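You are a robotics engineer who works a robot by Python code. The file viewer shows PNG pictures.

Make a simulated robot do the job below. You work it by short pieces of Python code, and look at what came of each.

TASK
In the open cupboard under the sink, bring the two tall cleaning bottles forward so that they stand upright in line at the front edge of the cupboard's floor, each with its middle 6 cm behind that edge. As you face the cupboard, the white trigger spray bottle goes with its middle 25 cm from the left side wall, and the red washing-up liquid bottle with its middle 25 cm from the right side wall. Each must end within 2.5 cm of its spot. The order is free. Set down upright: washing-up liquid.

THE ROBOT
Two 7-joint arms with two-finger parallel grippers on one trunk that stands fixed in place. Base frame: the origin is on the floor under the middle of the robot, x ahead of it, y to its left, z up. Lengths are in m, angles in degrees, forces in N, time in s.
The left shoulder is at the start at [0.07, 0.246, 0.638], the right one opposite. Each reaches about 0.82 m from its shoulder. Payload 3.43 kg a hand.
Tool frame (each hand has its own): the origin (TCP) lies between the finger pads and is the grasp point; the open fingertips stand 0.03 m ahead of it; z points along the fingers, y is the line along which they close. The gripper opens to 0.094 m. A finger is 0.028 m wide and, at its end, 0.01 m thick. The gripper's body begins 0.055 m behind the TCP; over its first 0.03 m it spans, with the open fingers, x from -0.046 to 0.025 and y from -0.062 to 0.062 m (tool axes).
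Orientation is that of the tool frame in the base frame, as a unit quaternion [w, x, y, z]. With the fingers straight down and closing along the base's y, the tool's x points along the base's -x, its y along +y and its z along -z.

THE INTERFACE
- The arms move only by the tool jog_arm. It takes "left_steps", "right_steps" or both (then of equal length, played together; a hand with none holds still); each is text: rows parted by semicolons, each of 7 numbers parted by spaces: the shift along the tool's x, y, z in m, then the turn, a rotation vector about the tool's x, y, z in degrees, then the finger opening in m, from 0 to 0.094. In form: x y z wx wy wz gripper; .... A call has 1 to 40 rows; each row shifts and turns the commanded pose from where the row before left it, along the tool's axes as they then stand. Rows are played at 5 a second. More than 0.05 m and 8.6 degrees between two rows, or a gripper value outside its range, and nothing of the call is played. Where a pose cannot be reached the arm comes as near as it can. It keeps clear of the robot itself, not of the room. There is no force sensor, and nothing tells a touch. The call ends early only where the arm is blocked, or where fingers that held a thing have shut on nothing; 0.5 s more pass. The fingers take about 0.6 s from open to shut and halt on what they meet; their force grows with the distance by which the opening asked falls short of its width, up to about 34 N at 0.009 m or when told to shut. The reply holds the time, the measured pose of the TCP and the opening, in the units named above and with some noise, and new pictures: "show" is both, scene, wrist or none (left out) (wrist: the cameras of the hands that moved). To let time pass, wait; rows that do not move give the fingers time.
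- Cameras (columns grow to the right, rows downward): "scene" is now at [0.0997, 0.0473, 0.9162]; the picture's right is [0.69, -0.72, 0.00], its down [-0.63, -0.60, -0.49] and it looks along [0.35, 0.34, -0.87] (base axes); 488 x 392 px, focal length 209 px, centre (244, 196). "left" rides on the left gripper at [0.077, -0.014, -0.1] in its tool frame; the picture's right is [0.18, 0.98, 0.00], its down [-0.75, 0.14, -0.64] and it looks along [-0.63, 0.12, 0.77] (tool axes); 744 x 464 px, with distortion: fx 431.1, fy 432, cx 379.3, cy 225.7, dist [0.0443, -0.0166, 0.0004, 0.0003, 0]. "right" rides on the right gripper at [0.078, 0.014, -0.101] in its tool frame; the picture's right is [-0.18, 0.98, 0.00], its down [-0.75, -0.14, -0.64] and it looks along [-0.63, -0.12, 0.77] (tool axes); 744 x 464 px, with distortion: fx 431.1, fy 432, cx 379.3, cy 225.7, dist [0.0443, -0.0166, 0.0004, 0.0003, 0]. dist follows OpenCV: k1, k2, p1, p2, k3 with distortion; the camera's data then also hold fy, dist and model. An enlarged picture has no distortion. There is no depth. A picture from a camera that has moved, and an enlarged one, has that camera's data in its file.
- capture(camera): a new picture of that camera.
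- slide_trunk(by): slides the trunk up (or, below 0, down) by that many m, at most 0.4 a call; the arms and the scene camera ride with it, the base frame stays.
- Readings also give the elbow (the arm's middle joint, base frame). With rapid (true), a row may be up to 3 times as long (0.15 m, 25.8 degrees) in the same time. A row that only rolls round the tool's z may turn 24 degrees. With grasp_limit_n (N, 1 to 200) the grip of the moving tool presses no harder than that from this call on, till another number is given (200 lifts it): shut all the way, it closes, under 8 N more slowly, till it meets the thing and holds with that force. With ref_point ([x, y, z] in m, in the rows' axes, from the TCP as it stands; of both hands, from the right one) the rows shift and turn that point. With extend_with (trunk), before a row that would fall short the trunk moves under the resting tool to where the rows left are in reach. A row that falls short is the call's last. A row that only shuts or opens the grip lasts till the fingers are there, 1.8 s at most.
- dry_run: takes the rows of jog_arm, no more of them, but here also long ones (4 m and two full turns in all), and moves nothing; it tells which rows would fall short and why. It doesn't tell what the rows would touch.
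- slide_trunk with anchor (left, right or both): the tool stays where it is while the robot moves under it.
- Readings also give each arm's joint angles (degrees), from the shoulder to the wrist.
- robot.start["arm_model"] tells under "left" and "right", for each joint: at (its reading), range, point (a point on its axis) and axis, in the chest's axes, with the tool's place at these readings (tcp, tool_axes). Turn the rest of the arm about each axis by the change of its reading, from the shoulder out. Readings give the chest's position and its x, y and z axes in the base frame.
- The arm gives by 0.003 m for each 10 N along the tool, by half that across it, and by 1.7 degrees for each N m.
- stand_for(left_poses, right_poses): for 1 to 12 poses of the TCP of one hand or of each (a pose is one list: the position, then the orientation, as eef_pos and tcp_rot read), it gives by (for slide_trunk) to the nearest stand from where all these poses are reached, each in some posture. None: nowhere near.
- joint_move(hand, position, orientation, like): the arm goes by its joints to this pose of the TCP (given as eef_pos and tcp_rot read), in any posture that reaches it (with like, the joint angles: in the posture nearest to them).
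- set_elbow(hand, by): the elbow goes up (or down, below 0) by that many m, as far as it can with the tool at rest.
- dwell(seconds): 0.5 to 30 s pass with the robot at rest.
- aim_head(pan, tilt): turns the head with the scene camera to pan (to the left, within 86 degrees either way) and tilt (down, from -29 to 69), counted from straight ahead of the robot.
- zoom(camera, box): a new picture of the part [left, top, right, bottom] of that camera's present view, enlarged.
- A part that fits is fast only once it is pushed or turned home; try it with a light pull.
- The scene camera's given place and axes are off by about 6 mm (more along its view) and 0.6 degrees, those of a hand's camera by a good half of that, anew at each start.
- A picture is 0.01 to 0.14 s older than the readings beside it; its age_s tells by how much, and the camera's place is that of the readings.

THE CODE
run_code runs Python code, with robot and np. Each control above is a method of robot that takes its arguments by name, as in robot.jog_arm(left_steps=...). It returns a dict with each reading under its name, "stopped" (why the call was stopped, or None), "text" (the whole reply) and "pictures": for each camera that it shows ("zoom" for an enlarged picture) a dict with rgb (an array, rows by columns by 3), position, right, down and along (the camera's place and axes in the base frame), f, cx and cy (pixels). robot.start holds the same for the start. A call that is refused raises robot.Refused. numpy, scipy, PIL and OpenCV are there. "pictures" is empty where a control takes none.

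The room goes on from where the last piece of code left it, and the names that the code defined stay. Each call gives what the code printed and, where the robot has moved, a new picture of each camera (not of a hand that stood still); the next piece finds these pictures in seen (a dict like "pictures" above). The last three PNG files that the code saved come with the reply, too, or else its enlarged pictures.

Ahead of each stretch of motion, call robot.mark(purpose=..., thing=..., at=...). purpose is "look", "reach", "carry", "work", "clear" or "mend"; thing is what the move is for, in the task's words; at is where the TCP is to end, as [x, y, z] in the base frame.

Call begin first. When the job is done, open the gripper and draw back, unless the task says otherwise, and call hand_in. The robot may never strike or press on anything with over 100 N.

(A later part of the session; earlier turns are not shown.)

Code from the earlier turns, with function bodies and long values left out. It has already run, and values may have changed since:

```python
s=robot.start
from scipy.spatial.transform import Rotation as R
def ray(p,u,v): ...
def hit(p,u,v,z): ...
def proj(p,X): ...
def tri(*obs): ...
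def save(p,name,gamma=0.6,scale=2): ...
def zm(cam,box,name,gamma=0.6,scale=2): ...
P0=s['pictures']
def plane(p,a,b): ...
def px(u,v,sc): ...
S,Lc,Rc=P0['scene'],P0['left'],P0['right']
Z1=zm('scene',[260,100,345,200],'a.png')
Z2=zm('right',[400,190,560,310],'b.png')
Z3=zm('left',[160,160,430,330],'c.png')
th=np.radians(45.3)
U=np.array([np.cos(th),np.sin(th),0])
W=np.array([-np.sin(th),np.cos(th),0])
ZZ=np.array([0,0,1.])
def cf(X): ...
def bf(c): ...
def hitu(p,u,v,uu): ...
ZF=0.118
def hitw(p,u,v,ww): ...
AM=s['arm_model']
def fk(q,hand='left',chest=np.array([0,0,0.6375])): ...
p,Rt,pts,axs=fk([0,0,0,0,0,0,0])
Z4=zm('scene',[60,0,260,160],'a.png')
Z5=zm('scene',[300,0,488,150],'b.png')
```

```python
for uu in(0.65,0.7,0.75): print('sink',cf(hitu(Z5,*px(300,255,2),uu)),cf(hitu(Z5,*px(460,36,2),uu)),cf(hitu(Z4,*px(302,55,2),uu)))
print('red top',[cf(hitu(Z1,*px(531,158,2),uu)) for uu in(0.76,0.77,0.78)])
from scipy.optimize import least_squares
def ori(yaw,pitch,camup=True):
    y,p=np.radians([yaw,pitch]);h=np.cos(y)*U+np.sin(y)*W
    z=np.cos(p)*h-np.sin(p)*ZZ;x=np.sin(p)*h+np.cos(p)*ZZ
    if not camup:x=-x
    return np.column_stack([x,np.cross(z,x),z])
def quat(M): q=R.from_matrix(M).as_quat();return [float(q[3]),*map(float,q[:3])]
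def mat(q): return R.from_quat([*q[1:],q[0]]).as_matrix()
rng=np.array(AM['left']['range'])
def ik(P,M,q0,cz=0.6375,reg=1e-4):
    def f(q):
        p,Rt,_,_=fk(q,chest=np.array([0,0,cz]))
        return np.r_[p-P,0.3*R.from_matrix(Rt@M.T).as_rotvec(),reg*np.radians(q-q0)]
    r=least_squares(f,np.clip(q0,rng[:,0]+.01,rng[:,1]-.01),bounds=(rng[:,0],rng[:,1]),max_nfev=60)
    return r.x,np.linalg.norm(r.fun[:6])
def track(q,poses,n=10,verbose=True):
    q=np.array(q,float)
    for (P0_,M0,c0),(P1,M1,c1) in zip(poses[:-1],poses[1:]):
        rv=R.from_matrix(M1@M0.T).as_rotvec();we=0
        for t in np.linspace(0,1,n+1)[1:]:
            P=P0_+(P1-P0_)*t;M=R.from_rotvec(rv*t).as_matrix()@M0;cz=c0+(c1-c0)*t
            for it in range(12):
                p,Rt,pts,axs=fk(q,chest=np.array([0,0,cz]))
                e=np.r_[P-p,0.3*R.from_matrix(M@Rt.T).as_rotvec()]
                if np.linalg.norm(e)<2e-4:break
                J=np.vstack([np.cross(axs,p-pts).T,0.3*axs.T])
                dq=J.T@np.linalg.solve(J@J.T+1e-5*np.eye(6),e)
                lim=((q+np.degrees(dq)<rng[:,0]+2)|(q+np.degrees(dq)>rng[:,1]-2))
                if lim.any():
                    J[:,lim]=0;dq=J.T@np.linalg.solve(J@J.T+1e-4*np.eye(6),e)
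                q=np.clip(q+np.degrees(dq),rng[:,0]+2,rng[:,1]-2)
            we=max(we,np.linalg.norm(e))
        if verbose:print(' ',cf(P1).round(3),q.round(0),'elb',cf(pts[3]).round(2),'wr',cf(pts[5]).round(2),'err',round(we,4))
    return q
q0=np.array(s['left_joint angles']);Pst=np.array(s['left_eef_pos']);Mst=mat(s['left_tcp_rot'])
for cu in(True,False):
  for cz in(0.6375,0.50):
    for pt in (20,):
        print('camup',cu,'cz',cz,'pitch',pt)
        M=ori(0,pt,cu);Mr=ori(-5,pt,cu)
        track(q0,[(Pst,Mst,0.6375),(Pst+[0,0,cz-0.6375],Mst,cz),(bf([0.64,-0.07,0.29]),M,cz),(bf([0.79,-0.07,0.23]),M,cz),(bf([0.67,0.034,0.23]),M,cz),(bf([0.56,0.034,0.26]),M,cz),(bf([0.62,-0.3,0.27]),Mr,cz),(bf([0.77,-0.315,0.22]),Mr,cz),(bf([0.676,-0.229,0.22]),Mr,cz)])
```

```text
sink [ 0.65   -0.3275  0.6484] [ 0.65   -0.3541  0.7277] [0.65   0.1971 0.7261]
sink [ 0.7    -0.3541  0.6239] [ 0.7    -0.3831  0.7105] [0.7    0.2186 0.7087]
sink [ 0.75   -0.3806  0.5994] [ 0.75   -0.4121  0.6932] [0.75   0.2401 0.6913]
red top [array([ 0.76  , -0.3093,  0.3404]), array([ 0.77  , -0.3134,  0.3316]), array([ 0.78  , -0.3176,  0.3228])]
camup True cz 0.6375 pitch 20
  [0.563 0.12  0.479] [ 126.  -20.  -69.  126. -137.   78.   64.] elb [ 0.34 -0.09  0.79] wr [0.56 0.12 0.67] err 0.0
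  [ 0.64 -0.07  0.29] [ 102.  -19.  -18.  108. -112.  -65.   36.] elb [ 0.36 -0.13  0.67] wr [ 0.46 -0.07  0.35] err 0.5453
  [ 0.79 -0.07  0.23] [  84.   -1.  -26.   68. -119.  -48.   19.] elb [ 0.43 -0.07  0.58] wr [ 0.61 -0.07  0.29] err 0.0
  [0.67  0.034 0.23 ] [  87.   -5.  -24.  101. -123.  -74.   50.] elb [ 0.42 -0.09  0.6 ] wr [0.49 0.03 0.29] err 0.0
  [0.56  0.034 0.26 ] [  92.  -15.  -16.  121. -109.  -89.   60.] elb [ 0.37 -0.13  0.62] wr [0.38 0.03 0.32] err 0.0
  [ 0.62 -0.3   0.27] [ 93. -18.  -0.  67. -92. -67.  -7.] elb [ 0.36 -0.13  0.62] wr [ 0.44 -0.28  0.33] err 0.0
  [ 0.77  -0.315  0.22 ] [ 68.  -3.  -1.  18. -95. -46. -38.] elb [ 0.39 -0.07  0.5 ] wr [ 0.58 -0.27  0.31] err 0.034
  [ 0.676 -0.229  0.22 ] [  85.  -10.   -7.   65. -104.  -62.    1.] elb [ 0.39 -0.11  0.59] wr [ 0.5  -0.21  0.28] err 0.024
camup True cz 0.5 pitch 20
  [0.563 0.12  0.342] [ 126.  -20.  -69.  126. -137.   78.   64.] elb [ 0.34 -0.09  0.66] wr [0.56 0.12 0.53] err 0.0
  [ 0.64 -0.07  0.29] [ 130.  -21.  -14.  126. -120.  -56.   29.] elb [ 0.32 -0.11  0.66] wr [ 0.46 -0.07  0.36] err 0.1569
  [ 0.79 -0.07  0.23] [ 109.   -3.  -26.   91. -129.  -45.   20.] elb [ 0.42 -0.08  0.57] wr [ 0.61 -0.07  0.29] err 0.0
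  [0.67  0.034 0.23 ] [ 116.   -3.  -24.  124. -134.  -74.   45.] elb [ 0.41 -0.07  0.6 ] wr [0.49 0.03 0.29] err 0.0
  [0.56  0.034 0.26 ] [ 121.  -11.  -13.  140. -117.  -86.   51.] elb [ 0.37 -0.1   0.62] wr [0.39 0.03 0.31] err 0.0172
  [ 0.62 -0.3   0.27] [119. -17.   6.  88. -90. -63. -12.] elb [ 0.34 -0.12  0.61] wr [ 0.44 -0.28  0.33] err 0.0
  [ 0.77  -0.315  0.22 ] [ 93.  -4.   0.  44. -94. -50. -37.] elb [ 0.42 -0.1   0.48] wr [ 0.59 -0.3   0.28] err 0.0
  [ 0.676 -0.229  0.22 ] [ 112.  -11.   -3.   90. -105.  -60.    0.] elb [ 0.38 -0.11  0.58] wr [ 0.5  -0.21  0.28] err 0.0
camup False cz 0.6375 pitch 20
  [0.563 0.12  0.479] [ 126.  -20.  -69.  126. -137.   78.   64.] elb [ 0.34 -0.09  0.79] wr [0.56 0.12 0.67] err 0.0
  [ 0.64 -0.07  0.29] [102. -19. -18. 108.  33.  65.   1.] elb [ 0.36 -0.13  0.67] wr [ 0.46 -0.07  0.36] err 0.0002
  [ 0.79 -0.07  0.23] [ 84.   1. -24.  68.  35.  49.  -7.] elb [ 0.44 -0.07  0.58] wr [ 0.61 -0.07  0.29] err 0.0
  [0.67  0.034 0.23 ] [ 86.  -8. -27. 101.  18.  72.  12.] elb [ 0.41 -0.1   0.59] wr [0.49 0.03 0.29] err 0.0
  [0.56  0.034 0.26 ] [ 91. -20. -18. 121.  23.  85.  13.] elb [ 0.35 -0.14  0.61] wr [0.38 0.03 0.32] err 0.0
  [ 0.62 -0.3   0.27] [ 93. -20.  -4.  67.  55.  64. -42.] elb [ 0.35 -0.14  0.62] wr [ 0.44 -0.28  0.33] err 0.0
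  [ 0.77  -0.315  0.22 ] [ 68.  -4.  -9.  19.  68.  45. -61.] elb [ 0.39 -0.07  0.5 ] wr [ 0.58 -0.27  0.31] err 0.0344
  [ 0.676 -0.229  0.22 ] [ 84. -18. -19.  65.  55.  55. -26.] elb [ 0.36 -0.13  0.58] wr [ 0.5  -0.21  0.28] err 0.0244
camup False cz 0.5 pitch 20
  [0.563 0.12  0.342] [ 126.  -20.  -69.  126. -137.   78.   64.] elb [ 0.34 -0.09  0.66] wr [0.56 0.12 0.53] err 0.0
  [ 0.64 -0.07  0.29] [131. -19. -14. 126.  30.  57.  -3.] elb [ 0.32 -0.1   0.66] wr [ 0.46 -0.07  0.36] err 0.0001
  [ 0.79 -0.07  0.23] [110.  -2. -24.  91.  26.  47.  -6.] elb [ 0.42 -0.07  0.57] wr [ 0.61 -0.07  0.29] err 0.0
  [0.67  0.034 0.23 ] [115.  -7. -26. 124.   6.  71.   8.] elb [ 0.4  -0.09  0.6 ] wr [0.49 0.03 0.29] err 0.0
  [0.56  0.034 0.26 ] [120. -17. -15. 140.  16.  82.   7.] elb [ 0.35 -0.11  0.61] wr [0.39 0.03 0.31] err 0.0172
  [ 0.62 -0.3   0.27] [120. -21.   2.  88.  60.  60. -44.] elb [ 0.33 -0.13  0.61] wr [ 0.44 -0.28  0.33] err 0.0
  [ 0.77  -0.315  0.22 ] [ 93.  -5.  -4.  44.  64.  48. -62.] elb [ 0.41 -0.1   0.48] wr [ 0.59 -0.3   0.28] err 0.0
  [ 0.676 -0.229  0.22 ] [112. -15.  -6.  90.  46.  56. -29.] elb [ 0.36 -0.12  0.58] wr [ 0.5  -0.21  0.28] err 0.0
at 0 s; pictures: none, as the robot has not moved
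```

```python
toolpts=np.array([[0,0.057,0.03],[0,-0.057,0.03],[0.09,-0.014,-0.1],[-0.046,0.062,-0.055],[-0.046,-0.062,-0.055]])
for c,pt in(([0.60,-0.05,0.42],12),([0.62,-0.05,0.43],12)):
    M=ori(0,pt);P=bf(c)
    q1,e=ik(P,M,np.array([120,-15,-20,125,-120,-60,40.]))
    print(c,q1.round(1),e)
    for t in np.linspace(0,1,11):
        p,Rt,pts,_=fk(q0+(q1-q0)*t)
        tp=np.array([cf(p+Rt@a) for a in toolpts])
        print('  ',cf(p).round(3),'max u,w',tp[:,0].max().round(3),tp[:,1].max().round(3),'cam',tp[2].round(2),'wr',cf(pts[5]).round(2),'elb',cf(pts[3]).round(2))
```

```text
[0.6, -0.05, 0.42] [ 126.   -23.   -10.   131.5 -107.9  -75.1   39.3] 3.0500304712361246e-08
   [0.563 0.12  0.479] max u,w 0.64 0.174 cam [0.49 0.17 0.58] wr [0.56 0.12 0.67] elb [ 0.34 -0.09  0.79]
   [0.57  0.13  0.454] max u,w 0.645 0.183 cam [0.51 0.18 0.56] wr [0.56 0.1  0.64] elb [ 0.34 -0.1   0.79]
   [0.581 0.136 0.434] max u,w 0.648 0.185 cam [0.52 0.19 0.55] wr [0.56 0.08 0.62] elb [ 0.33 -0.1   0.79]
   [0.593 0.136 0.42 ] max u,w 0.654 0.18 cam [0.54 0.18 0.54] wr [0.55 0.06 0.59] elb [ 0.33 -0.1   0.79]
   [0.605 0.129 0.409] max u,w 0.669 0.167 cam [0.56 0.17 0.53] wr [0.54 0.05 0.57] elb [ 0.33 -0.1   0.78]
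   [0.617 0.115 0.403] max u,w 0.681 0.151 cam [0.57 0.15 0.52] wr [0.52 0.03 0.54] elb [ 0.33 -0.11  0.78]
   [0.625 0.093 0.401] max u,w 0.686 0.141 cam [0.57 0.12 0.52] wr [0.51 0.01 0.52] elb [ 0.33 -0.11  0.78]
   [0.629 0.065 0.402] max u,w 0.685 0.12 cam [0.57 0.08 0.52] wr [ 0.49 -0.01  0.5 ] elb [ 0.32 -0.11  0.78]
   [0.627 0.031 0.406] max u,w 0.675 0.09 cam [0.57 0.05 0.52] wr [ 0.46 -0.02  0.49] elb [ 0.32 -0.11  0.77]
   [ 0.618 -0.008  0.412] max u,w 0.657 0.052 cam [0.55 0.01 0.53] wr [ 0.44 -0.04  0.47] elb [ 0.32 -0.12  0.77]
   [ 0.6  -0.05  0.42] max u,w 0.629 0.012 cam [ 0.52 -0.04  0.53] wr [ 0.41 -0.05  0.46] elb [ 0.31 -0.12  0.77]
[0.62, -0.05, 0.43] [ 126.6  -23.   -13.4  130.  -111.8  -70.9   38. ] 2.189075686205612e-08
   [0.563 0.12  0.479] max u,w 0.64 0.174 cam [0.49 0.17 0.58] wr [0.56 0.12 0.67] elb [ 0.34 -0.09  0.79]
   [0.571 0.131 0.456] max u,w 0.645 0.183 cam [0.51 0.18 0.56] wr [0.56 0.1  0.64] elb [ 0.34 -0.1   0.79]
   [0.582 0.137 0.438] max u,w 0.649 0.187 cam [0.52 0.19 0.55] wr [0.56 0.08 0.62] elb [ 0.33 -0.1   0.79]
   [0.596 0.137 0.425] max u,w 0.657 0.182 cam [0.54 0.18 0.54] wr [0.55 0.07 0.6 ] elb [ 0.33 -0.1   0.79]
   [0.61  0.131 0.416] max u,w 0.674 0.169 cam [0.56 0.17 0.54] wr [0.54 0.05 0.57] elb [ 0.33 -0.1   0.79]
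   [0.624 0.117 0.411] max u,w 0.687 0.153 cam [0.57 0.15 0.53] wr [0.53 0.03 0.55] elb [ 0.33 -0.11  0.78]
   [0.635 0.095 0.41 ] max u,w 0.695 0.143 cam [0.58 0.12 0.53] wr [0.51 0.01 0.53] elb [ 0.33 -0.11  0.78]
   [0.641 0.067 0.411] max u,w 0.697 0.122 cam [0.59 0.09 0.53] wr [ 0.5  -0.    0.51] elb [ 0.32 -0.11  0.78]
   [0.642 0.032 0.416] max u,w 0.69 0.092 cam [0.58 0.05 0.54] wr [ 0.48 -0.02  0.5 ] elb [ 0.32 -0.11  0.78]
   [ 0.635 -0.007  0.422] max u,w 0.674 0.053 cam [0.57 0.01 0.54] wr [ 0.46 -0.04  0.48] elb [ 0.32 -0.12  0.78]
   [ 0.62 -0.05  0.43] max u,w 0.649 0.012 cam [ 0.54 -0.04  0.54] wr [ 0.43 -0.05  0.47] elb [ 0.31 -0.12  0.78]
at 0 s; pictures: none, as the robot has not moved
```

```python
def st(r):
    global last
    last=r
    M=mat(r['left_tcp_rot']);z=cf(M[:,2])
    print('stopped',r['stopped'],'t',r['time'],'tcp',cf(r['left_eef_pos']),'yaw',np.degrees(np.arctan2(z[1],z[0])).round(1),'pitch',np.degrees(-np.arcsin(z[2])).round(1),'roll',np.degrees(np.arcsin(M[2,1])).round(1),'grip',r['left_grip_width'])
    print('  q',r['left_joint angles'],'elb',cf(r['left_elbow']),'chest',r.get('chest position'),'R',cf(r['right_eef_pos']))
M=ori(0,12);P=bf([0.60,-0.05,0.42])
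q1,e=ik(P,M,np.array([126,-10,-6,131,-108,-75,36.]));print(q1,e)
robot.mark(purpose='reach',thing='white trigger spray bottle',at=bf([0.79,-0.067,0.22]).tolist())
r=robot.joint_move(hand='left',position=P.tolist(),orientation=quat(M),like=q1.tolist())
print(r['text']);st(r)
```

```text
[ 127.2345  -15.2364   -7.2631  131.5384 -107.8638  -81.7928   36.7628] 7.931619414988177e-09
time: 3.6
left_eef_pos: [0.4583, 0.3918, 0.4201]
left_tcp_rot: [-0.244, 0.715, 0.301, 0.581]
left_grip_width: 0.0942
left_joint angles: [126.8, -17.6, -8.0, 131.4, -107.5, -79.8, 37.6]
left_elbow: [0.3102, 0.1623, 0.7837]
right_eef_pos: [0.4227, 0.0413, 0.4547]
right_tcp_rot: [0.0, -0.001, 1.0, 0.0]
right_grip_width: 0.0941
right_joint angles: [109.9, 11.2, 71.8, 98.3, 82.3, 88.0, -124.4]
right_elbow: [0.3488, -0.277, 0.7273]
trunk travel left (down, up): [-0.218, 0.622]
chest position: [-0.0011, 0.0004, 0.6376]
chest axes: [[1.0, 0.0, -0.0001], [0.0, 1.0, -0.0001], [0.0001, 0.0001, 1.0]]
head pan, tilt: [43.6, 60.9]
stopped None t 3.6 tcp [ 0.6009 -0.0502  0.4201] yaw 0.3 pitch 11.8 roll 0.0 grip 0.0942
  q [126.8, -17.6, -8.0, 131.4, -107.5, -79.8, 37.6] elb [ 0.3336 -0.1063  0.7837] chest [-0.0011, 0.0004, 0.6376] R [ 0.3267 -0.2714  0.4547]
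at 4 s; pictures: scene, left
```

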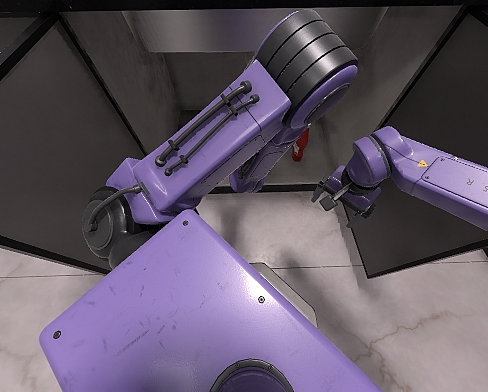

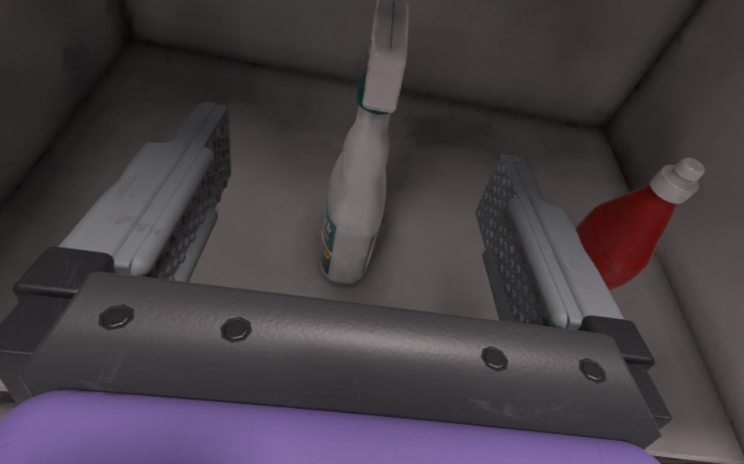

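```python
P1=dict(seen)
Z6=zm('left',[230,130,490,292],'a.png')
Z7=zm('left',[260,0,500,150],'b.png')
save(P1['left'],'c.png')
```

```text
at 4 s; pictures: a.png, b.png, c.png
```

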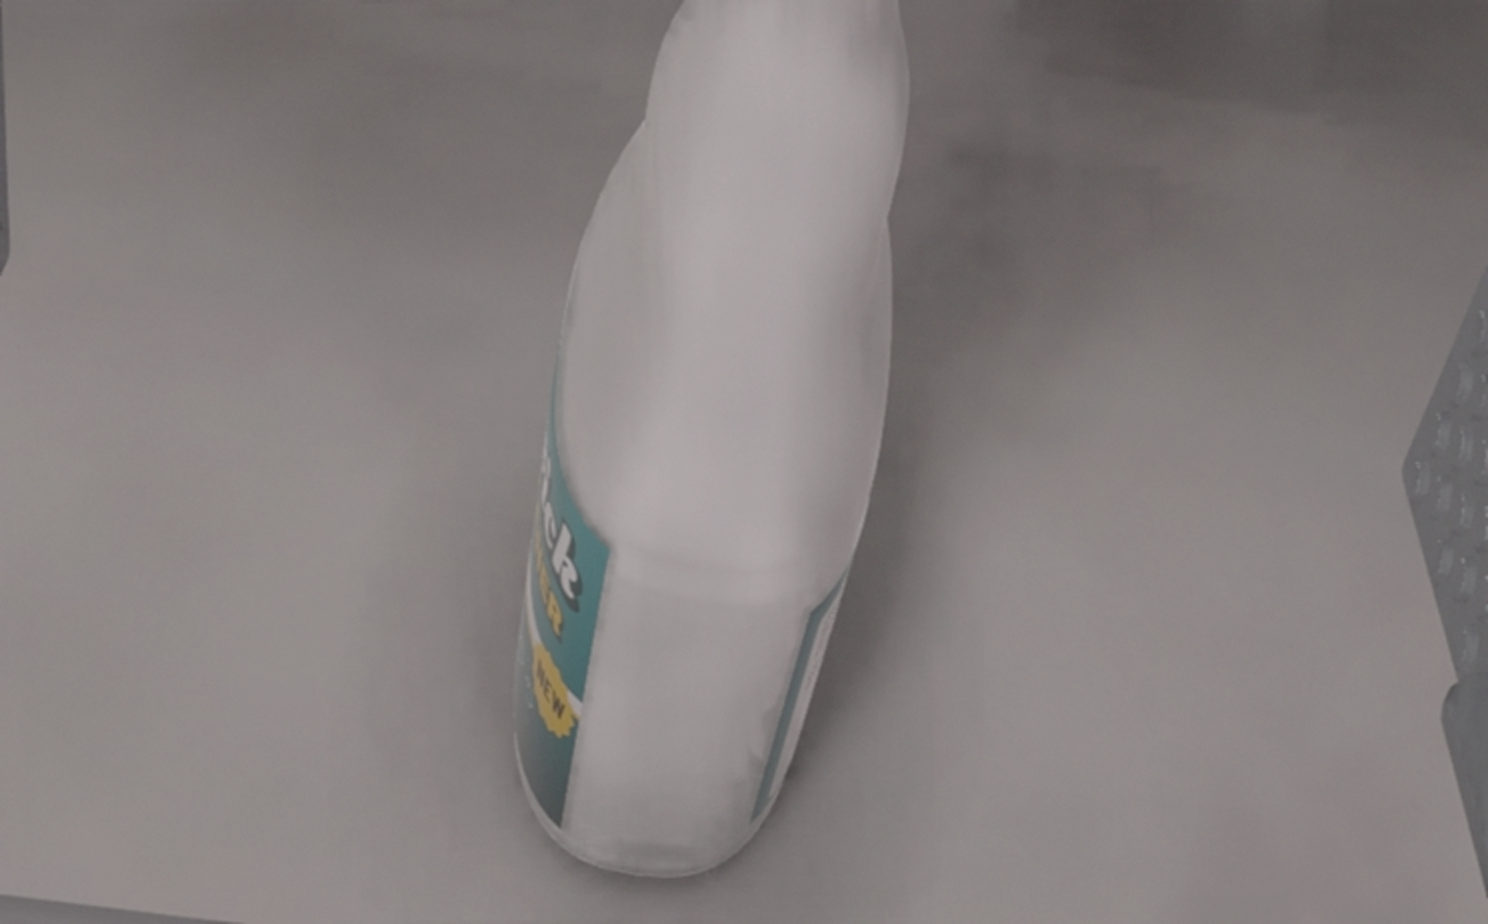

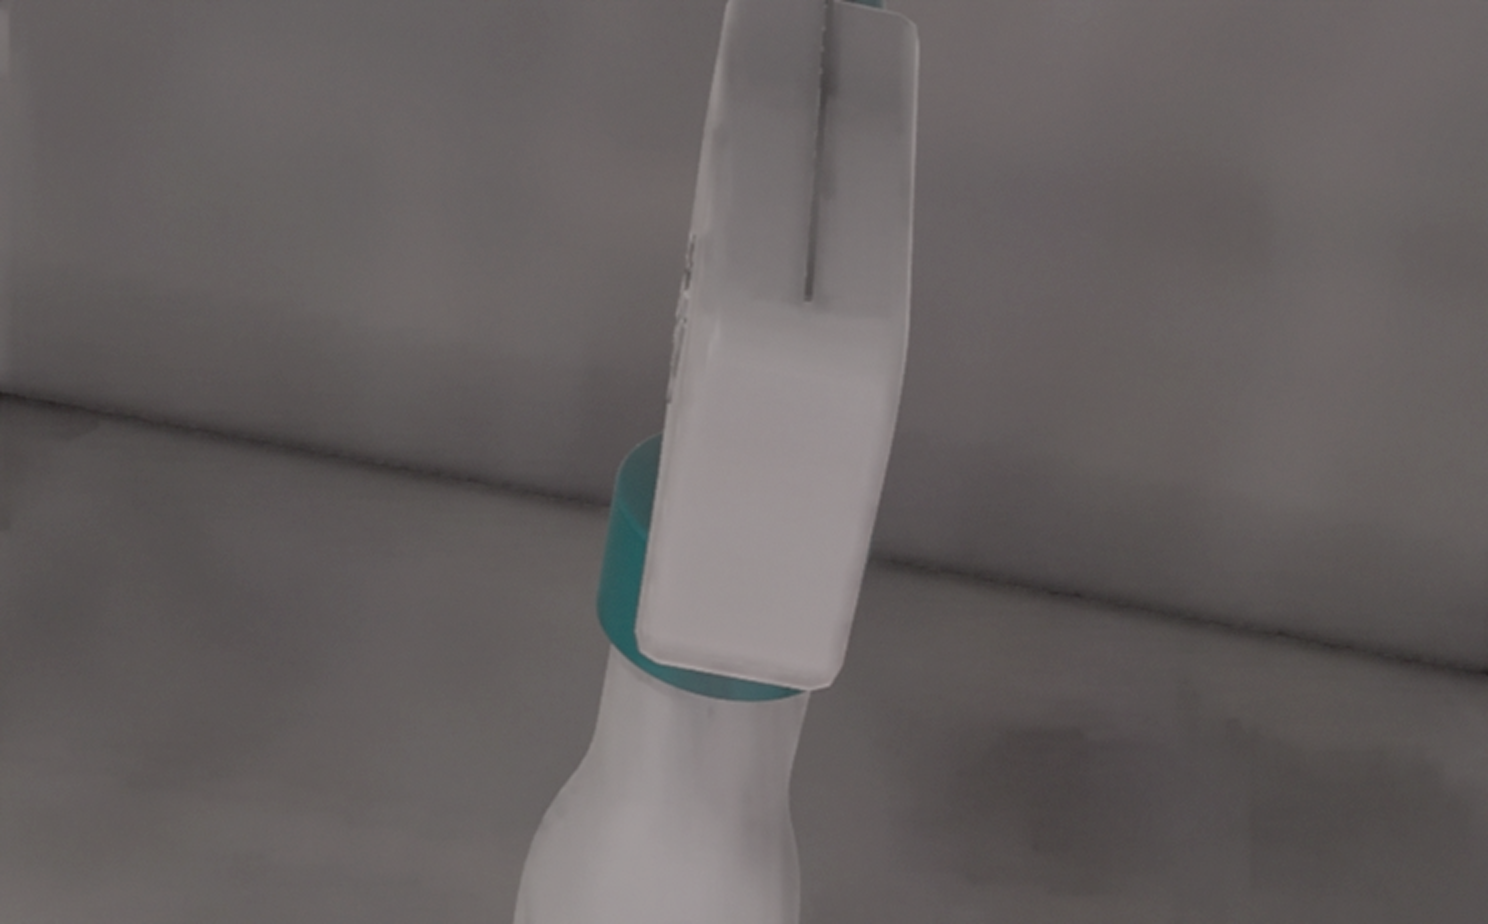

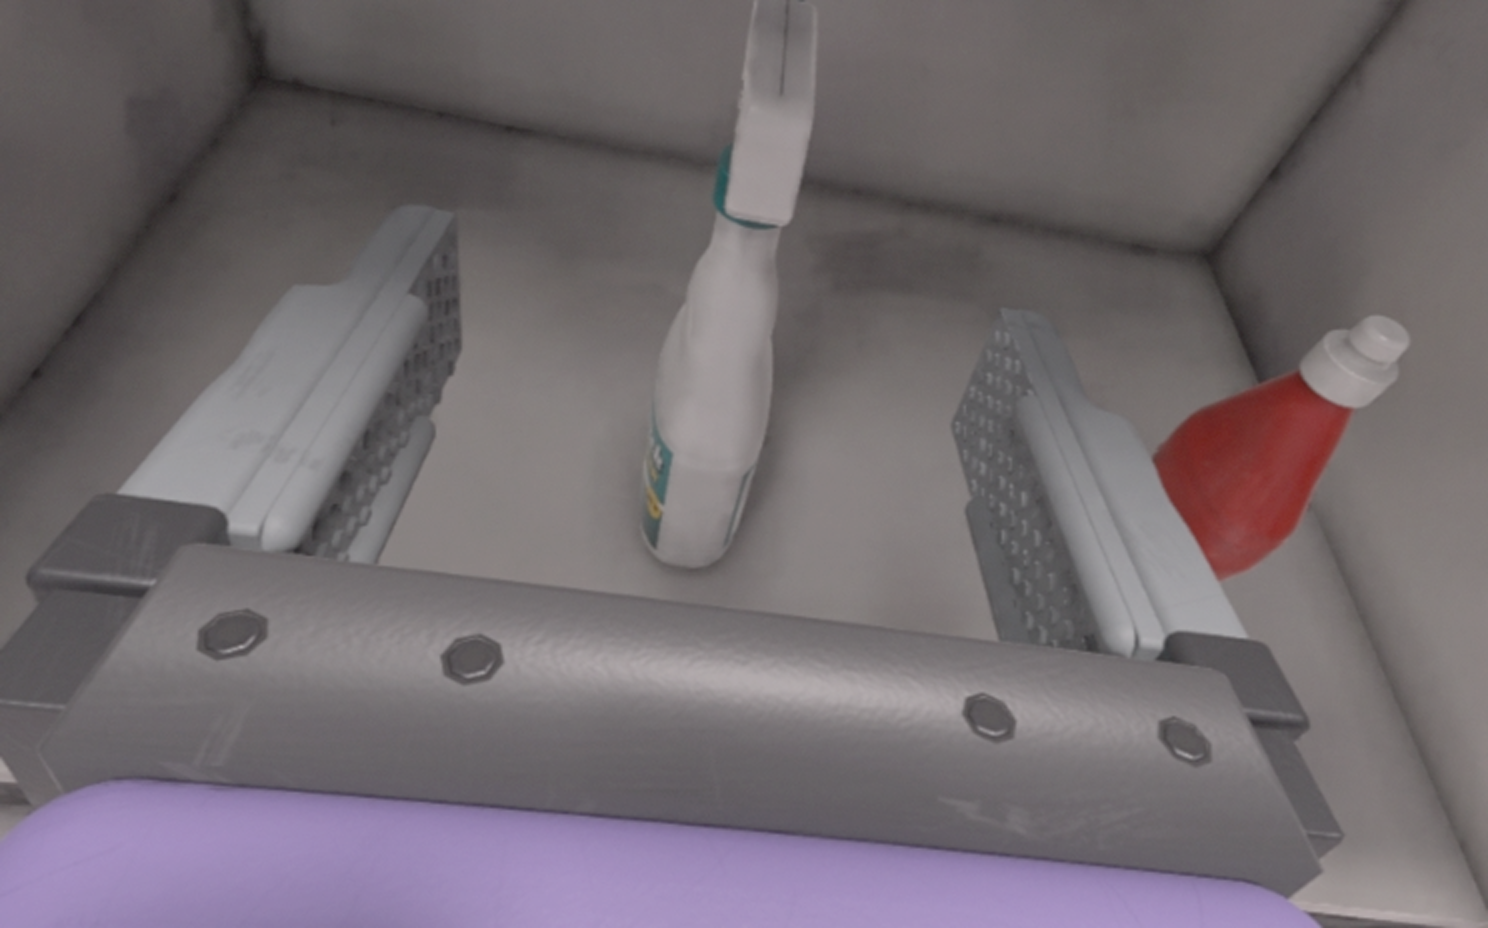

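```python
L1=P1['left']
def T(*o):
    X,e=tri(*[(p,*px(u,v,2)) for p,u,v in o]);return cf(X),np.round(e,4)
print('label bottom corner',T((Z3,1066,204),(Z6,562,828)))
print('label top corner',T((Z3,1048,442),(Z6,610,546)))
print('NEW',T((Z3,1097,299),(Z6,552,692)))
print('back left corner',T((Lc,1381,516),(L1,263,76)))
print('red cap top',T((Z1,531,158),(L1,1385,333)))
H=lambda p,u,v,z=ZF:cf(hit(p,*px(u,v,2),z))
print('base',[H(Z6,*q) for q in[(516,750),(560,848),(650,877),(740,850),(790,770)]])
print('label corners',H(Z6,562,828,.127),H(Z6,750,822,.127),H(Z6,610,546,.21),H(Z6,811,610,.21))
print('body sides',H(Z6,563,330,.21),H(Z6,888,380,.21))
print('seam',H(Z7,808,298,.39),H(Z7,829,5,.39))
print('collar',[cf(hitu(Z7,*px(722,620,2),uu)) for uu in(.78,.79,.80)])
print('lwall',H(L1,263,76),H(L1,36,375),'rwall',H(L1,1209,257),H(L1,1310,505),H(L1,1486,922),'edge',H(L1,1340,900))
```

```text
label bottom corner (array([ 0.7441, -0.0416,  0.1448]), array([0.0005, 0.0005]))
label top corner (array([ 0.7436, -0.0415,  0.2265]), array([0.0004, 0.0004]))
NEW (array([ 0.7506, -0.0364,  0.1765]), array([0.0003, 0.0003]))
back left corner (array([1.1075, 0.2804, 0.1279]), array([0.0021, 0.0021]))
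red cap top (array([ 0.7926, -0.3228,  0.3117]), array([0., 0.]))
base [array([ 0.7766, -0.0317,  0.118 ]), array([ 0.7566, -0.0424,  0.118 ]), array([ 0.7529, -0.0595,  0.118 ]), array([ 0.7612, -0.0758,  0.118 ]), array([ 0.7805, -0.0842,  0.118 ])]
label corners [ 0.7555 -0.0421  0.127 ] [ 0.762  -0.0763  0.127 ] [ 0.7569 -0.042   0.21  ] [ 0.7501 -0.0743  0.21  ]
body sides [ 0.8006 -0.0296  0.21  ] [ 0.8007 -0.0848  0.21  ]
seam [ 0.745  -0.0543  0.39  ] [ 0.8019 -0.055   0.39  ]
collar [array([ 0.78  , -0.0556,  0.3299]), array([ 0.79  , -0.0564,  0.3227]), array([ 0.8   , -0.0573,  0.3156])]
lwall [1.1186 0.2874 0.118 ] [0.8186 0.2865 0.118 ] rwall [ 1.1126 -0.4643  0.118 ] [ 0.8607 -0.4584  0.118 ] [ 0.62   -0.4541  0.118 ] edge [ 0.6229 -0.3802  0.118 ]
at 4 s; pictures: none, as the robot has not moved
```

```python
print({a:b for a,b in L1.items() if a!='rgb'})
print({a:b for a,b in Z6.items() if a!='rgb'})
Z8=zm('left',[584,364,744,464],'a.png')
Z9=zm('left',[484,60,744,222],'b.png')
Z10=zm('left',[0,0,320,200],'c.png',gamma=.5)
```

```text
{'position': array([0.3896, 0.345 , 0.516 ]), 'right': array([ 0.7272, -0.6622,  0.1811]), 'down': array([-0.4485, -0.658 , -0.6048]), 'along': array([ 0.5196,  0.3586, -0.7755]), 'f': 431.1, 'cx': 379.3, 'cy': 225.7, 'fy': 432.0, 'dist': array([ 0.0443, -0.0166,  0.0004,  0.0003,  0.    ]), 'model': 'radial', 'age_s': 0.025}
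{'position': array([0.3896, 0.345 , 0.516 ]), 'right': array([ 0.7272, -0.6622,  0.1811]), 'down': array([-0.4485, -0.658 , -0.6048]), 'along': array([ 0.5196,  0.3586, -0.7755]), 'f': 1233.2, 'cx': 426.6, 'cy': 272.6, 'age_s': 0.025}
at 4 s; pictures: a.png, b.png, c.png
```

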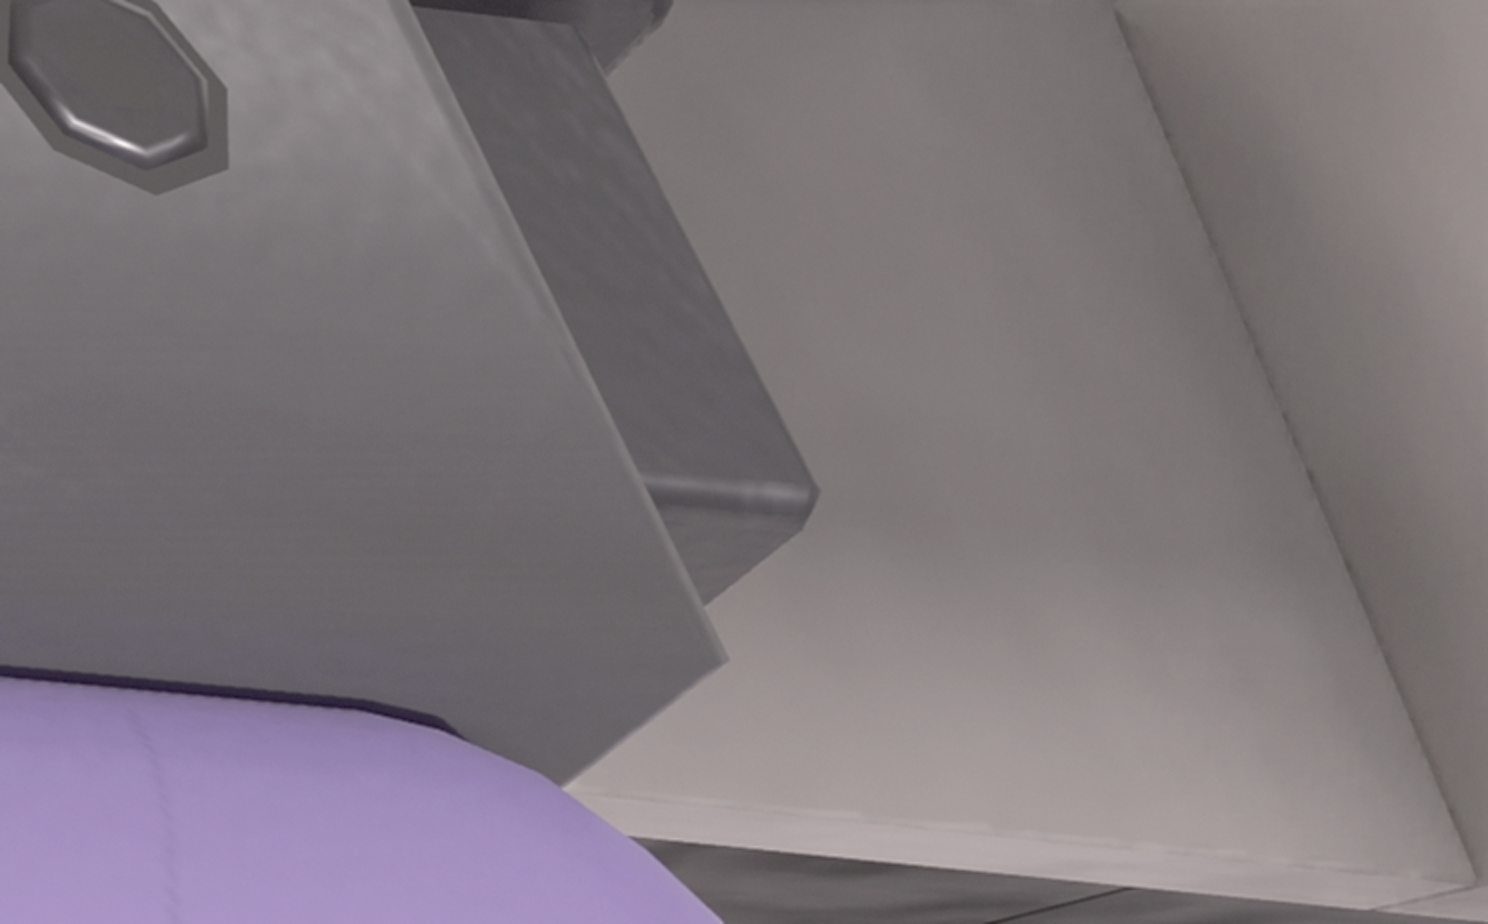

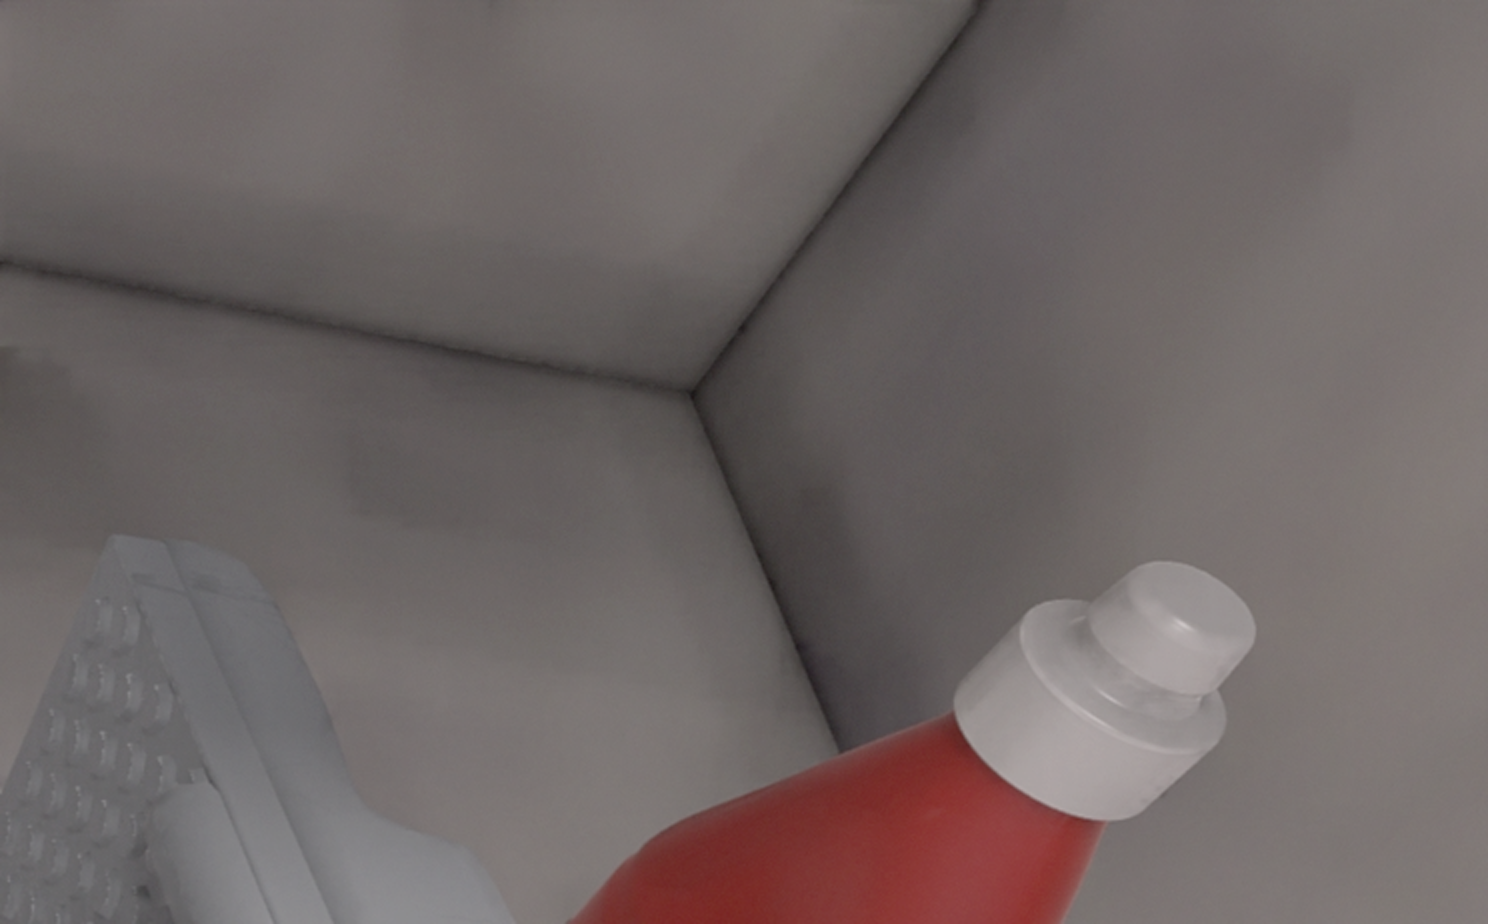

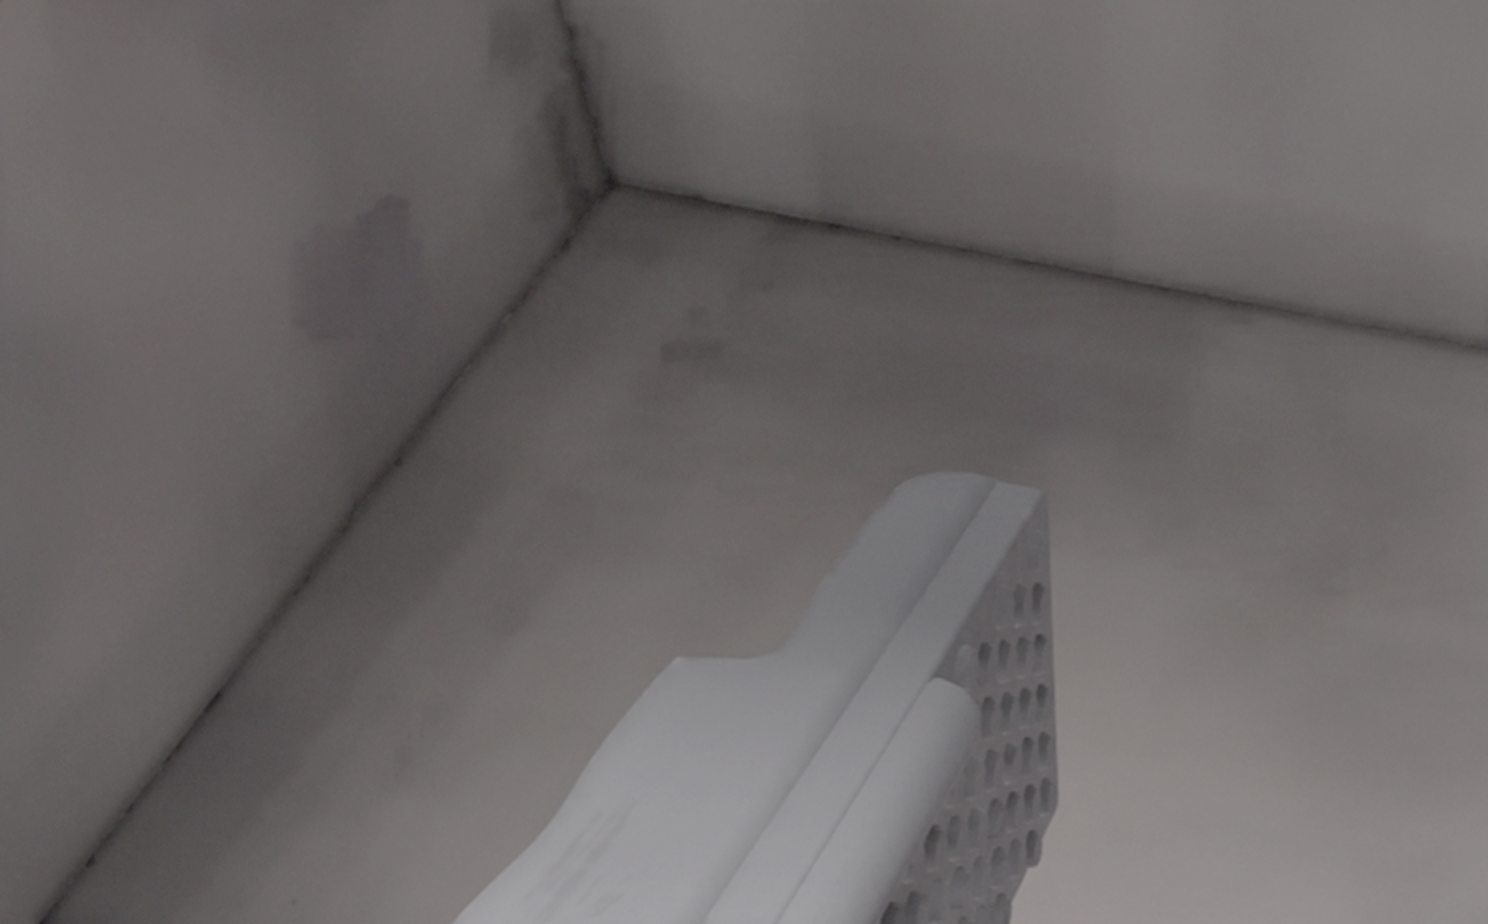

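```python
def corr(p,e):
    A=np.column_stack([p['right'],p['down'],p['along']]);B=A@R.from_rotvec(e[:3]).as_matrix()
    q=dict(p);q['right'],q['down'],q['along']=B.T;q['position']=np.array(p['position'])+A@e[3:];return q
# observations: cam, pic, u, v, scale, feature
OB=[]
def add(c,p,sc,f,*pts):
    for u,v in pts:OB.append((c,p,*px(u,v,sc),f))
add('S',Z1,2,'edge',(5,659),(610,642));add('S',Z1,2,'rw',(598,80),(741,553))
add('S',Z5,2,'vfr',(842,30),(398,660))
add('R',Z2,2,'edge',(659,470),(1152,20));add('R',Z2,2,'rw',(659,470),(1260,797));add('R',Rc,2,'edge',(1487,5));add('R',Z2,2,'vfr',(745,860))
add('L',Lc,2,'edge',(464,297),(888,0));add('L',Lc,2,'lw',(1218,0),(1290,240),(1381,516));add('L',Lc,2,'back',(1381,516),(1222,573))
add('L',Z8,2,'edge',(1475,882),(860,815));add('L',Z8,2,'rw',(1475,882),(1118,14),(1310,474))
add('L',Z9,2,'rw',(693,393),(838,745));add('L',Z9,2,'back',(693,393),(5,263));add('L',Z9,2,'vbr',(980,3))
add('L',Z10,2,'lw',(612,184),(217,698),(45,920));add('L',Z10,2,'back',(612,184),(1480,349));add('L',Z10,2,'vbl',(560,3))
add('L',Z3,2,'p0',(1066,204));add('L',Z6,2,'p0',(562,828))
add('L',Z3,2,'p1',(1048,442));add('L',Z6,2,'p1',(610,546))
add('L',Z3,2,'p2',(1097,299));add('L',Z6,2,'p2',(552,692))
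add('S',Z1,2,'p3',(531,158));add('L',Z9,2,'p3',(1192,605))
def fit(pts0,verbose=True):
    def res(x,show=False):
        t,zf,ue,ub,wl,wr=x[:6];E={'S':x[6:12],'L':x[12:18],'R':x[18:24]};PP=x[24:].reshape(-1,3)
        u=np.array([np.cos(t),np.sin(t),0]);w=np.array([-np.sin(t),np.cos(t),0])
        LN={'edge':(ue*u+zf*ZZ,w),'back':(ub*u+zf*ZZ,w),'lw':(wl*w+zf*ZZ,u),'rw':(wr*w+zf*ZZ,u),'vfr':(ue*u+wr*w,ZZ),'vfl':(ue*u+wl*w,ZZ),'vbr':(ub*u+wr*w,ZZ),'vbl':(ub*u+wl*w,ZZ)}
        out=[]
        for c,p,a,b,f in OB:
            o,d=ray(corr(p,E[c]),a,b)
            if f in LN:
                n=np.cross(LN[f][0]-o,LN[f][1]);rr=[d@n/np.linalg.norm(n)]
            else:
                v=bf(PP[int(f[1:])])-o;rr=list(np.cross(d,v/np.linalg.norm(v)))
            if show and np.linalg.norm(rr)>0.003:print(c,f,round(a),round(b),np.round(rr,4))
            out+=[k/0.002 for k in rr]
        for c,sr,stt in(('S',.6,.006),('L',.35,.0035),('R',.35,.0035)):
            out+=list(E[c][:3]/np.radians(sr))+list(E[c][3:]/np.array([stt,stt,1.6*stt]))
        return np.array(out)
    r=least_squares(res,np.r_[th,.118,.616,1.12,.284,-.47,np.zeros(18),np.ravel(pts0)])
    x=r.x;sd=np.sqrt(np.diag(np.linalg.inv(r.jac.T@r.jac)))
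    res(x,True)
    print('cost',r.cost,'th',np.degrees(x[0]),'zf ue ub wl wr',x[1:6],'sd',sd[:6])
    for i,c in enumerate('SLR'):print(c,np.degrees(x[6+6*i:9+6*i]),x[9+6*i:12+6*i])
    print(x[24:].reshape(-1,3));return x
X=fit([[.75,-.04,.14],[.75,-.04,.22],[.75,-.04,.17],[.78,-.32,.32]])
```

```text
L edge 232 148 [-0.0034]
cost 8.363174708131758 th 45.30216547920615 zf ue ub wl wr [ 0.0992  0.626   1.147   0.2965 -0.4909] sd [0.0038 0.0064 0.0039 0.0082 0.0049 0.0064]
S [ 0.1942 -0.0261  0.1791] [-0.      0.0001 -0.0011]
L [ 0.0955  0.1314 -0.3295] [ 0.0059  0.0004 -0.0013]
R [ 0.182  -0.1865  0.1714] [-0.0012 -0.0004  0.0007]
[[ 0.7636 -0.0494  0.1153]
 [ 0.763  -0.0487  0.2036]
 [ 0.7704 -0.0435  0.1497]
 [ 0.7841 -0.3195  0.3227]]
at 4 s; pictures: none, as the robot has not moved
```

```python
r=robot.slide_trunk(by=-0.14);st(r)
```

```text
stopped None t 5.8 tcp [ 0.6002 -0.0507  0.2801] yaw 0.2 pitch 11.8 roll -0.0 grip 0.0942
  q [126.9, -17.8, -8.1, 131.5, -107.7, -79.7, 37.6] elb [ 0.3314 -0.1053  0.6417] chest [0.0007, -0.0009, 0.4975] R [ 0.3258 -0.2713  0.3153]
at 6 s; pictures: scene, right, left
```

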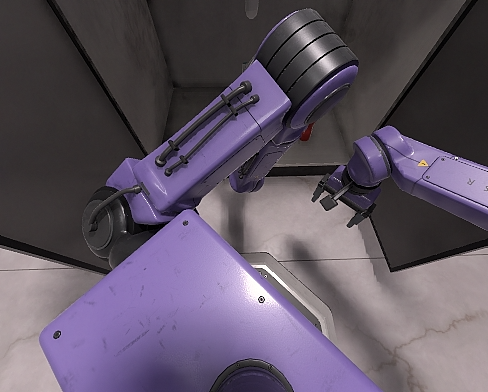

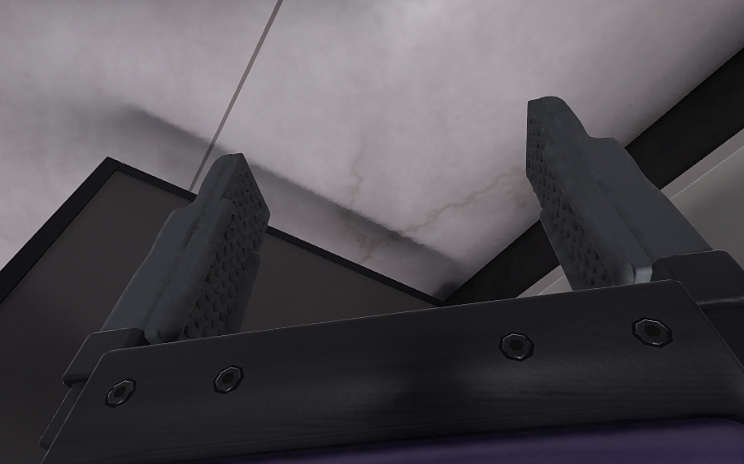

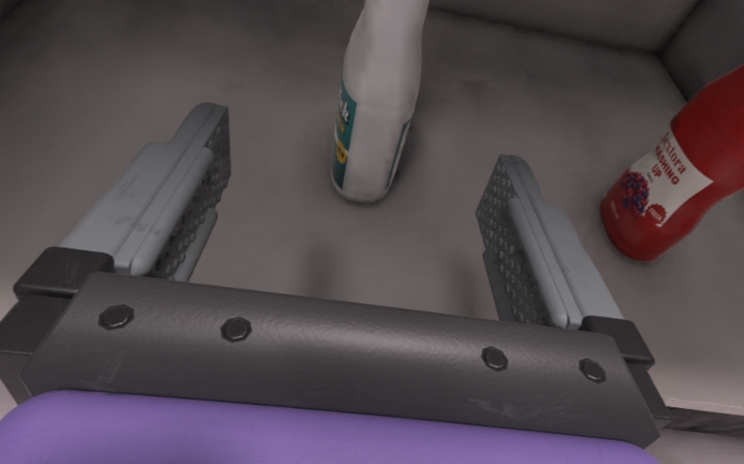

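```python
P2=dict(seen);L2=P2['left']
Z11=zm('left',[210,0,550,212],'a.png')
Z12=zm('left',[484,110,744,272],'b.png')
save(L2,'c.png')
```

```text
at 6 s; pictures: a.png, b.png, c.png
```

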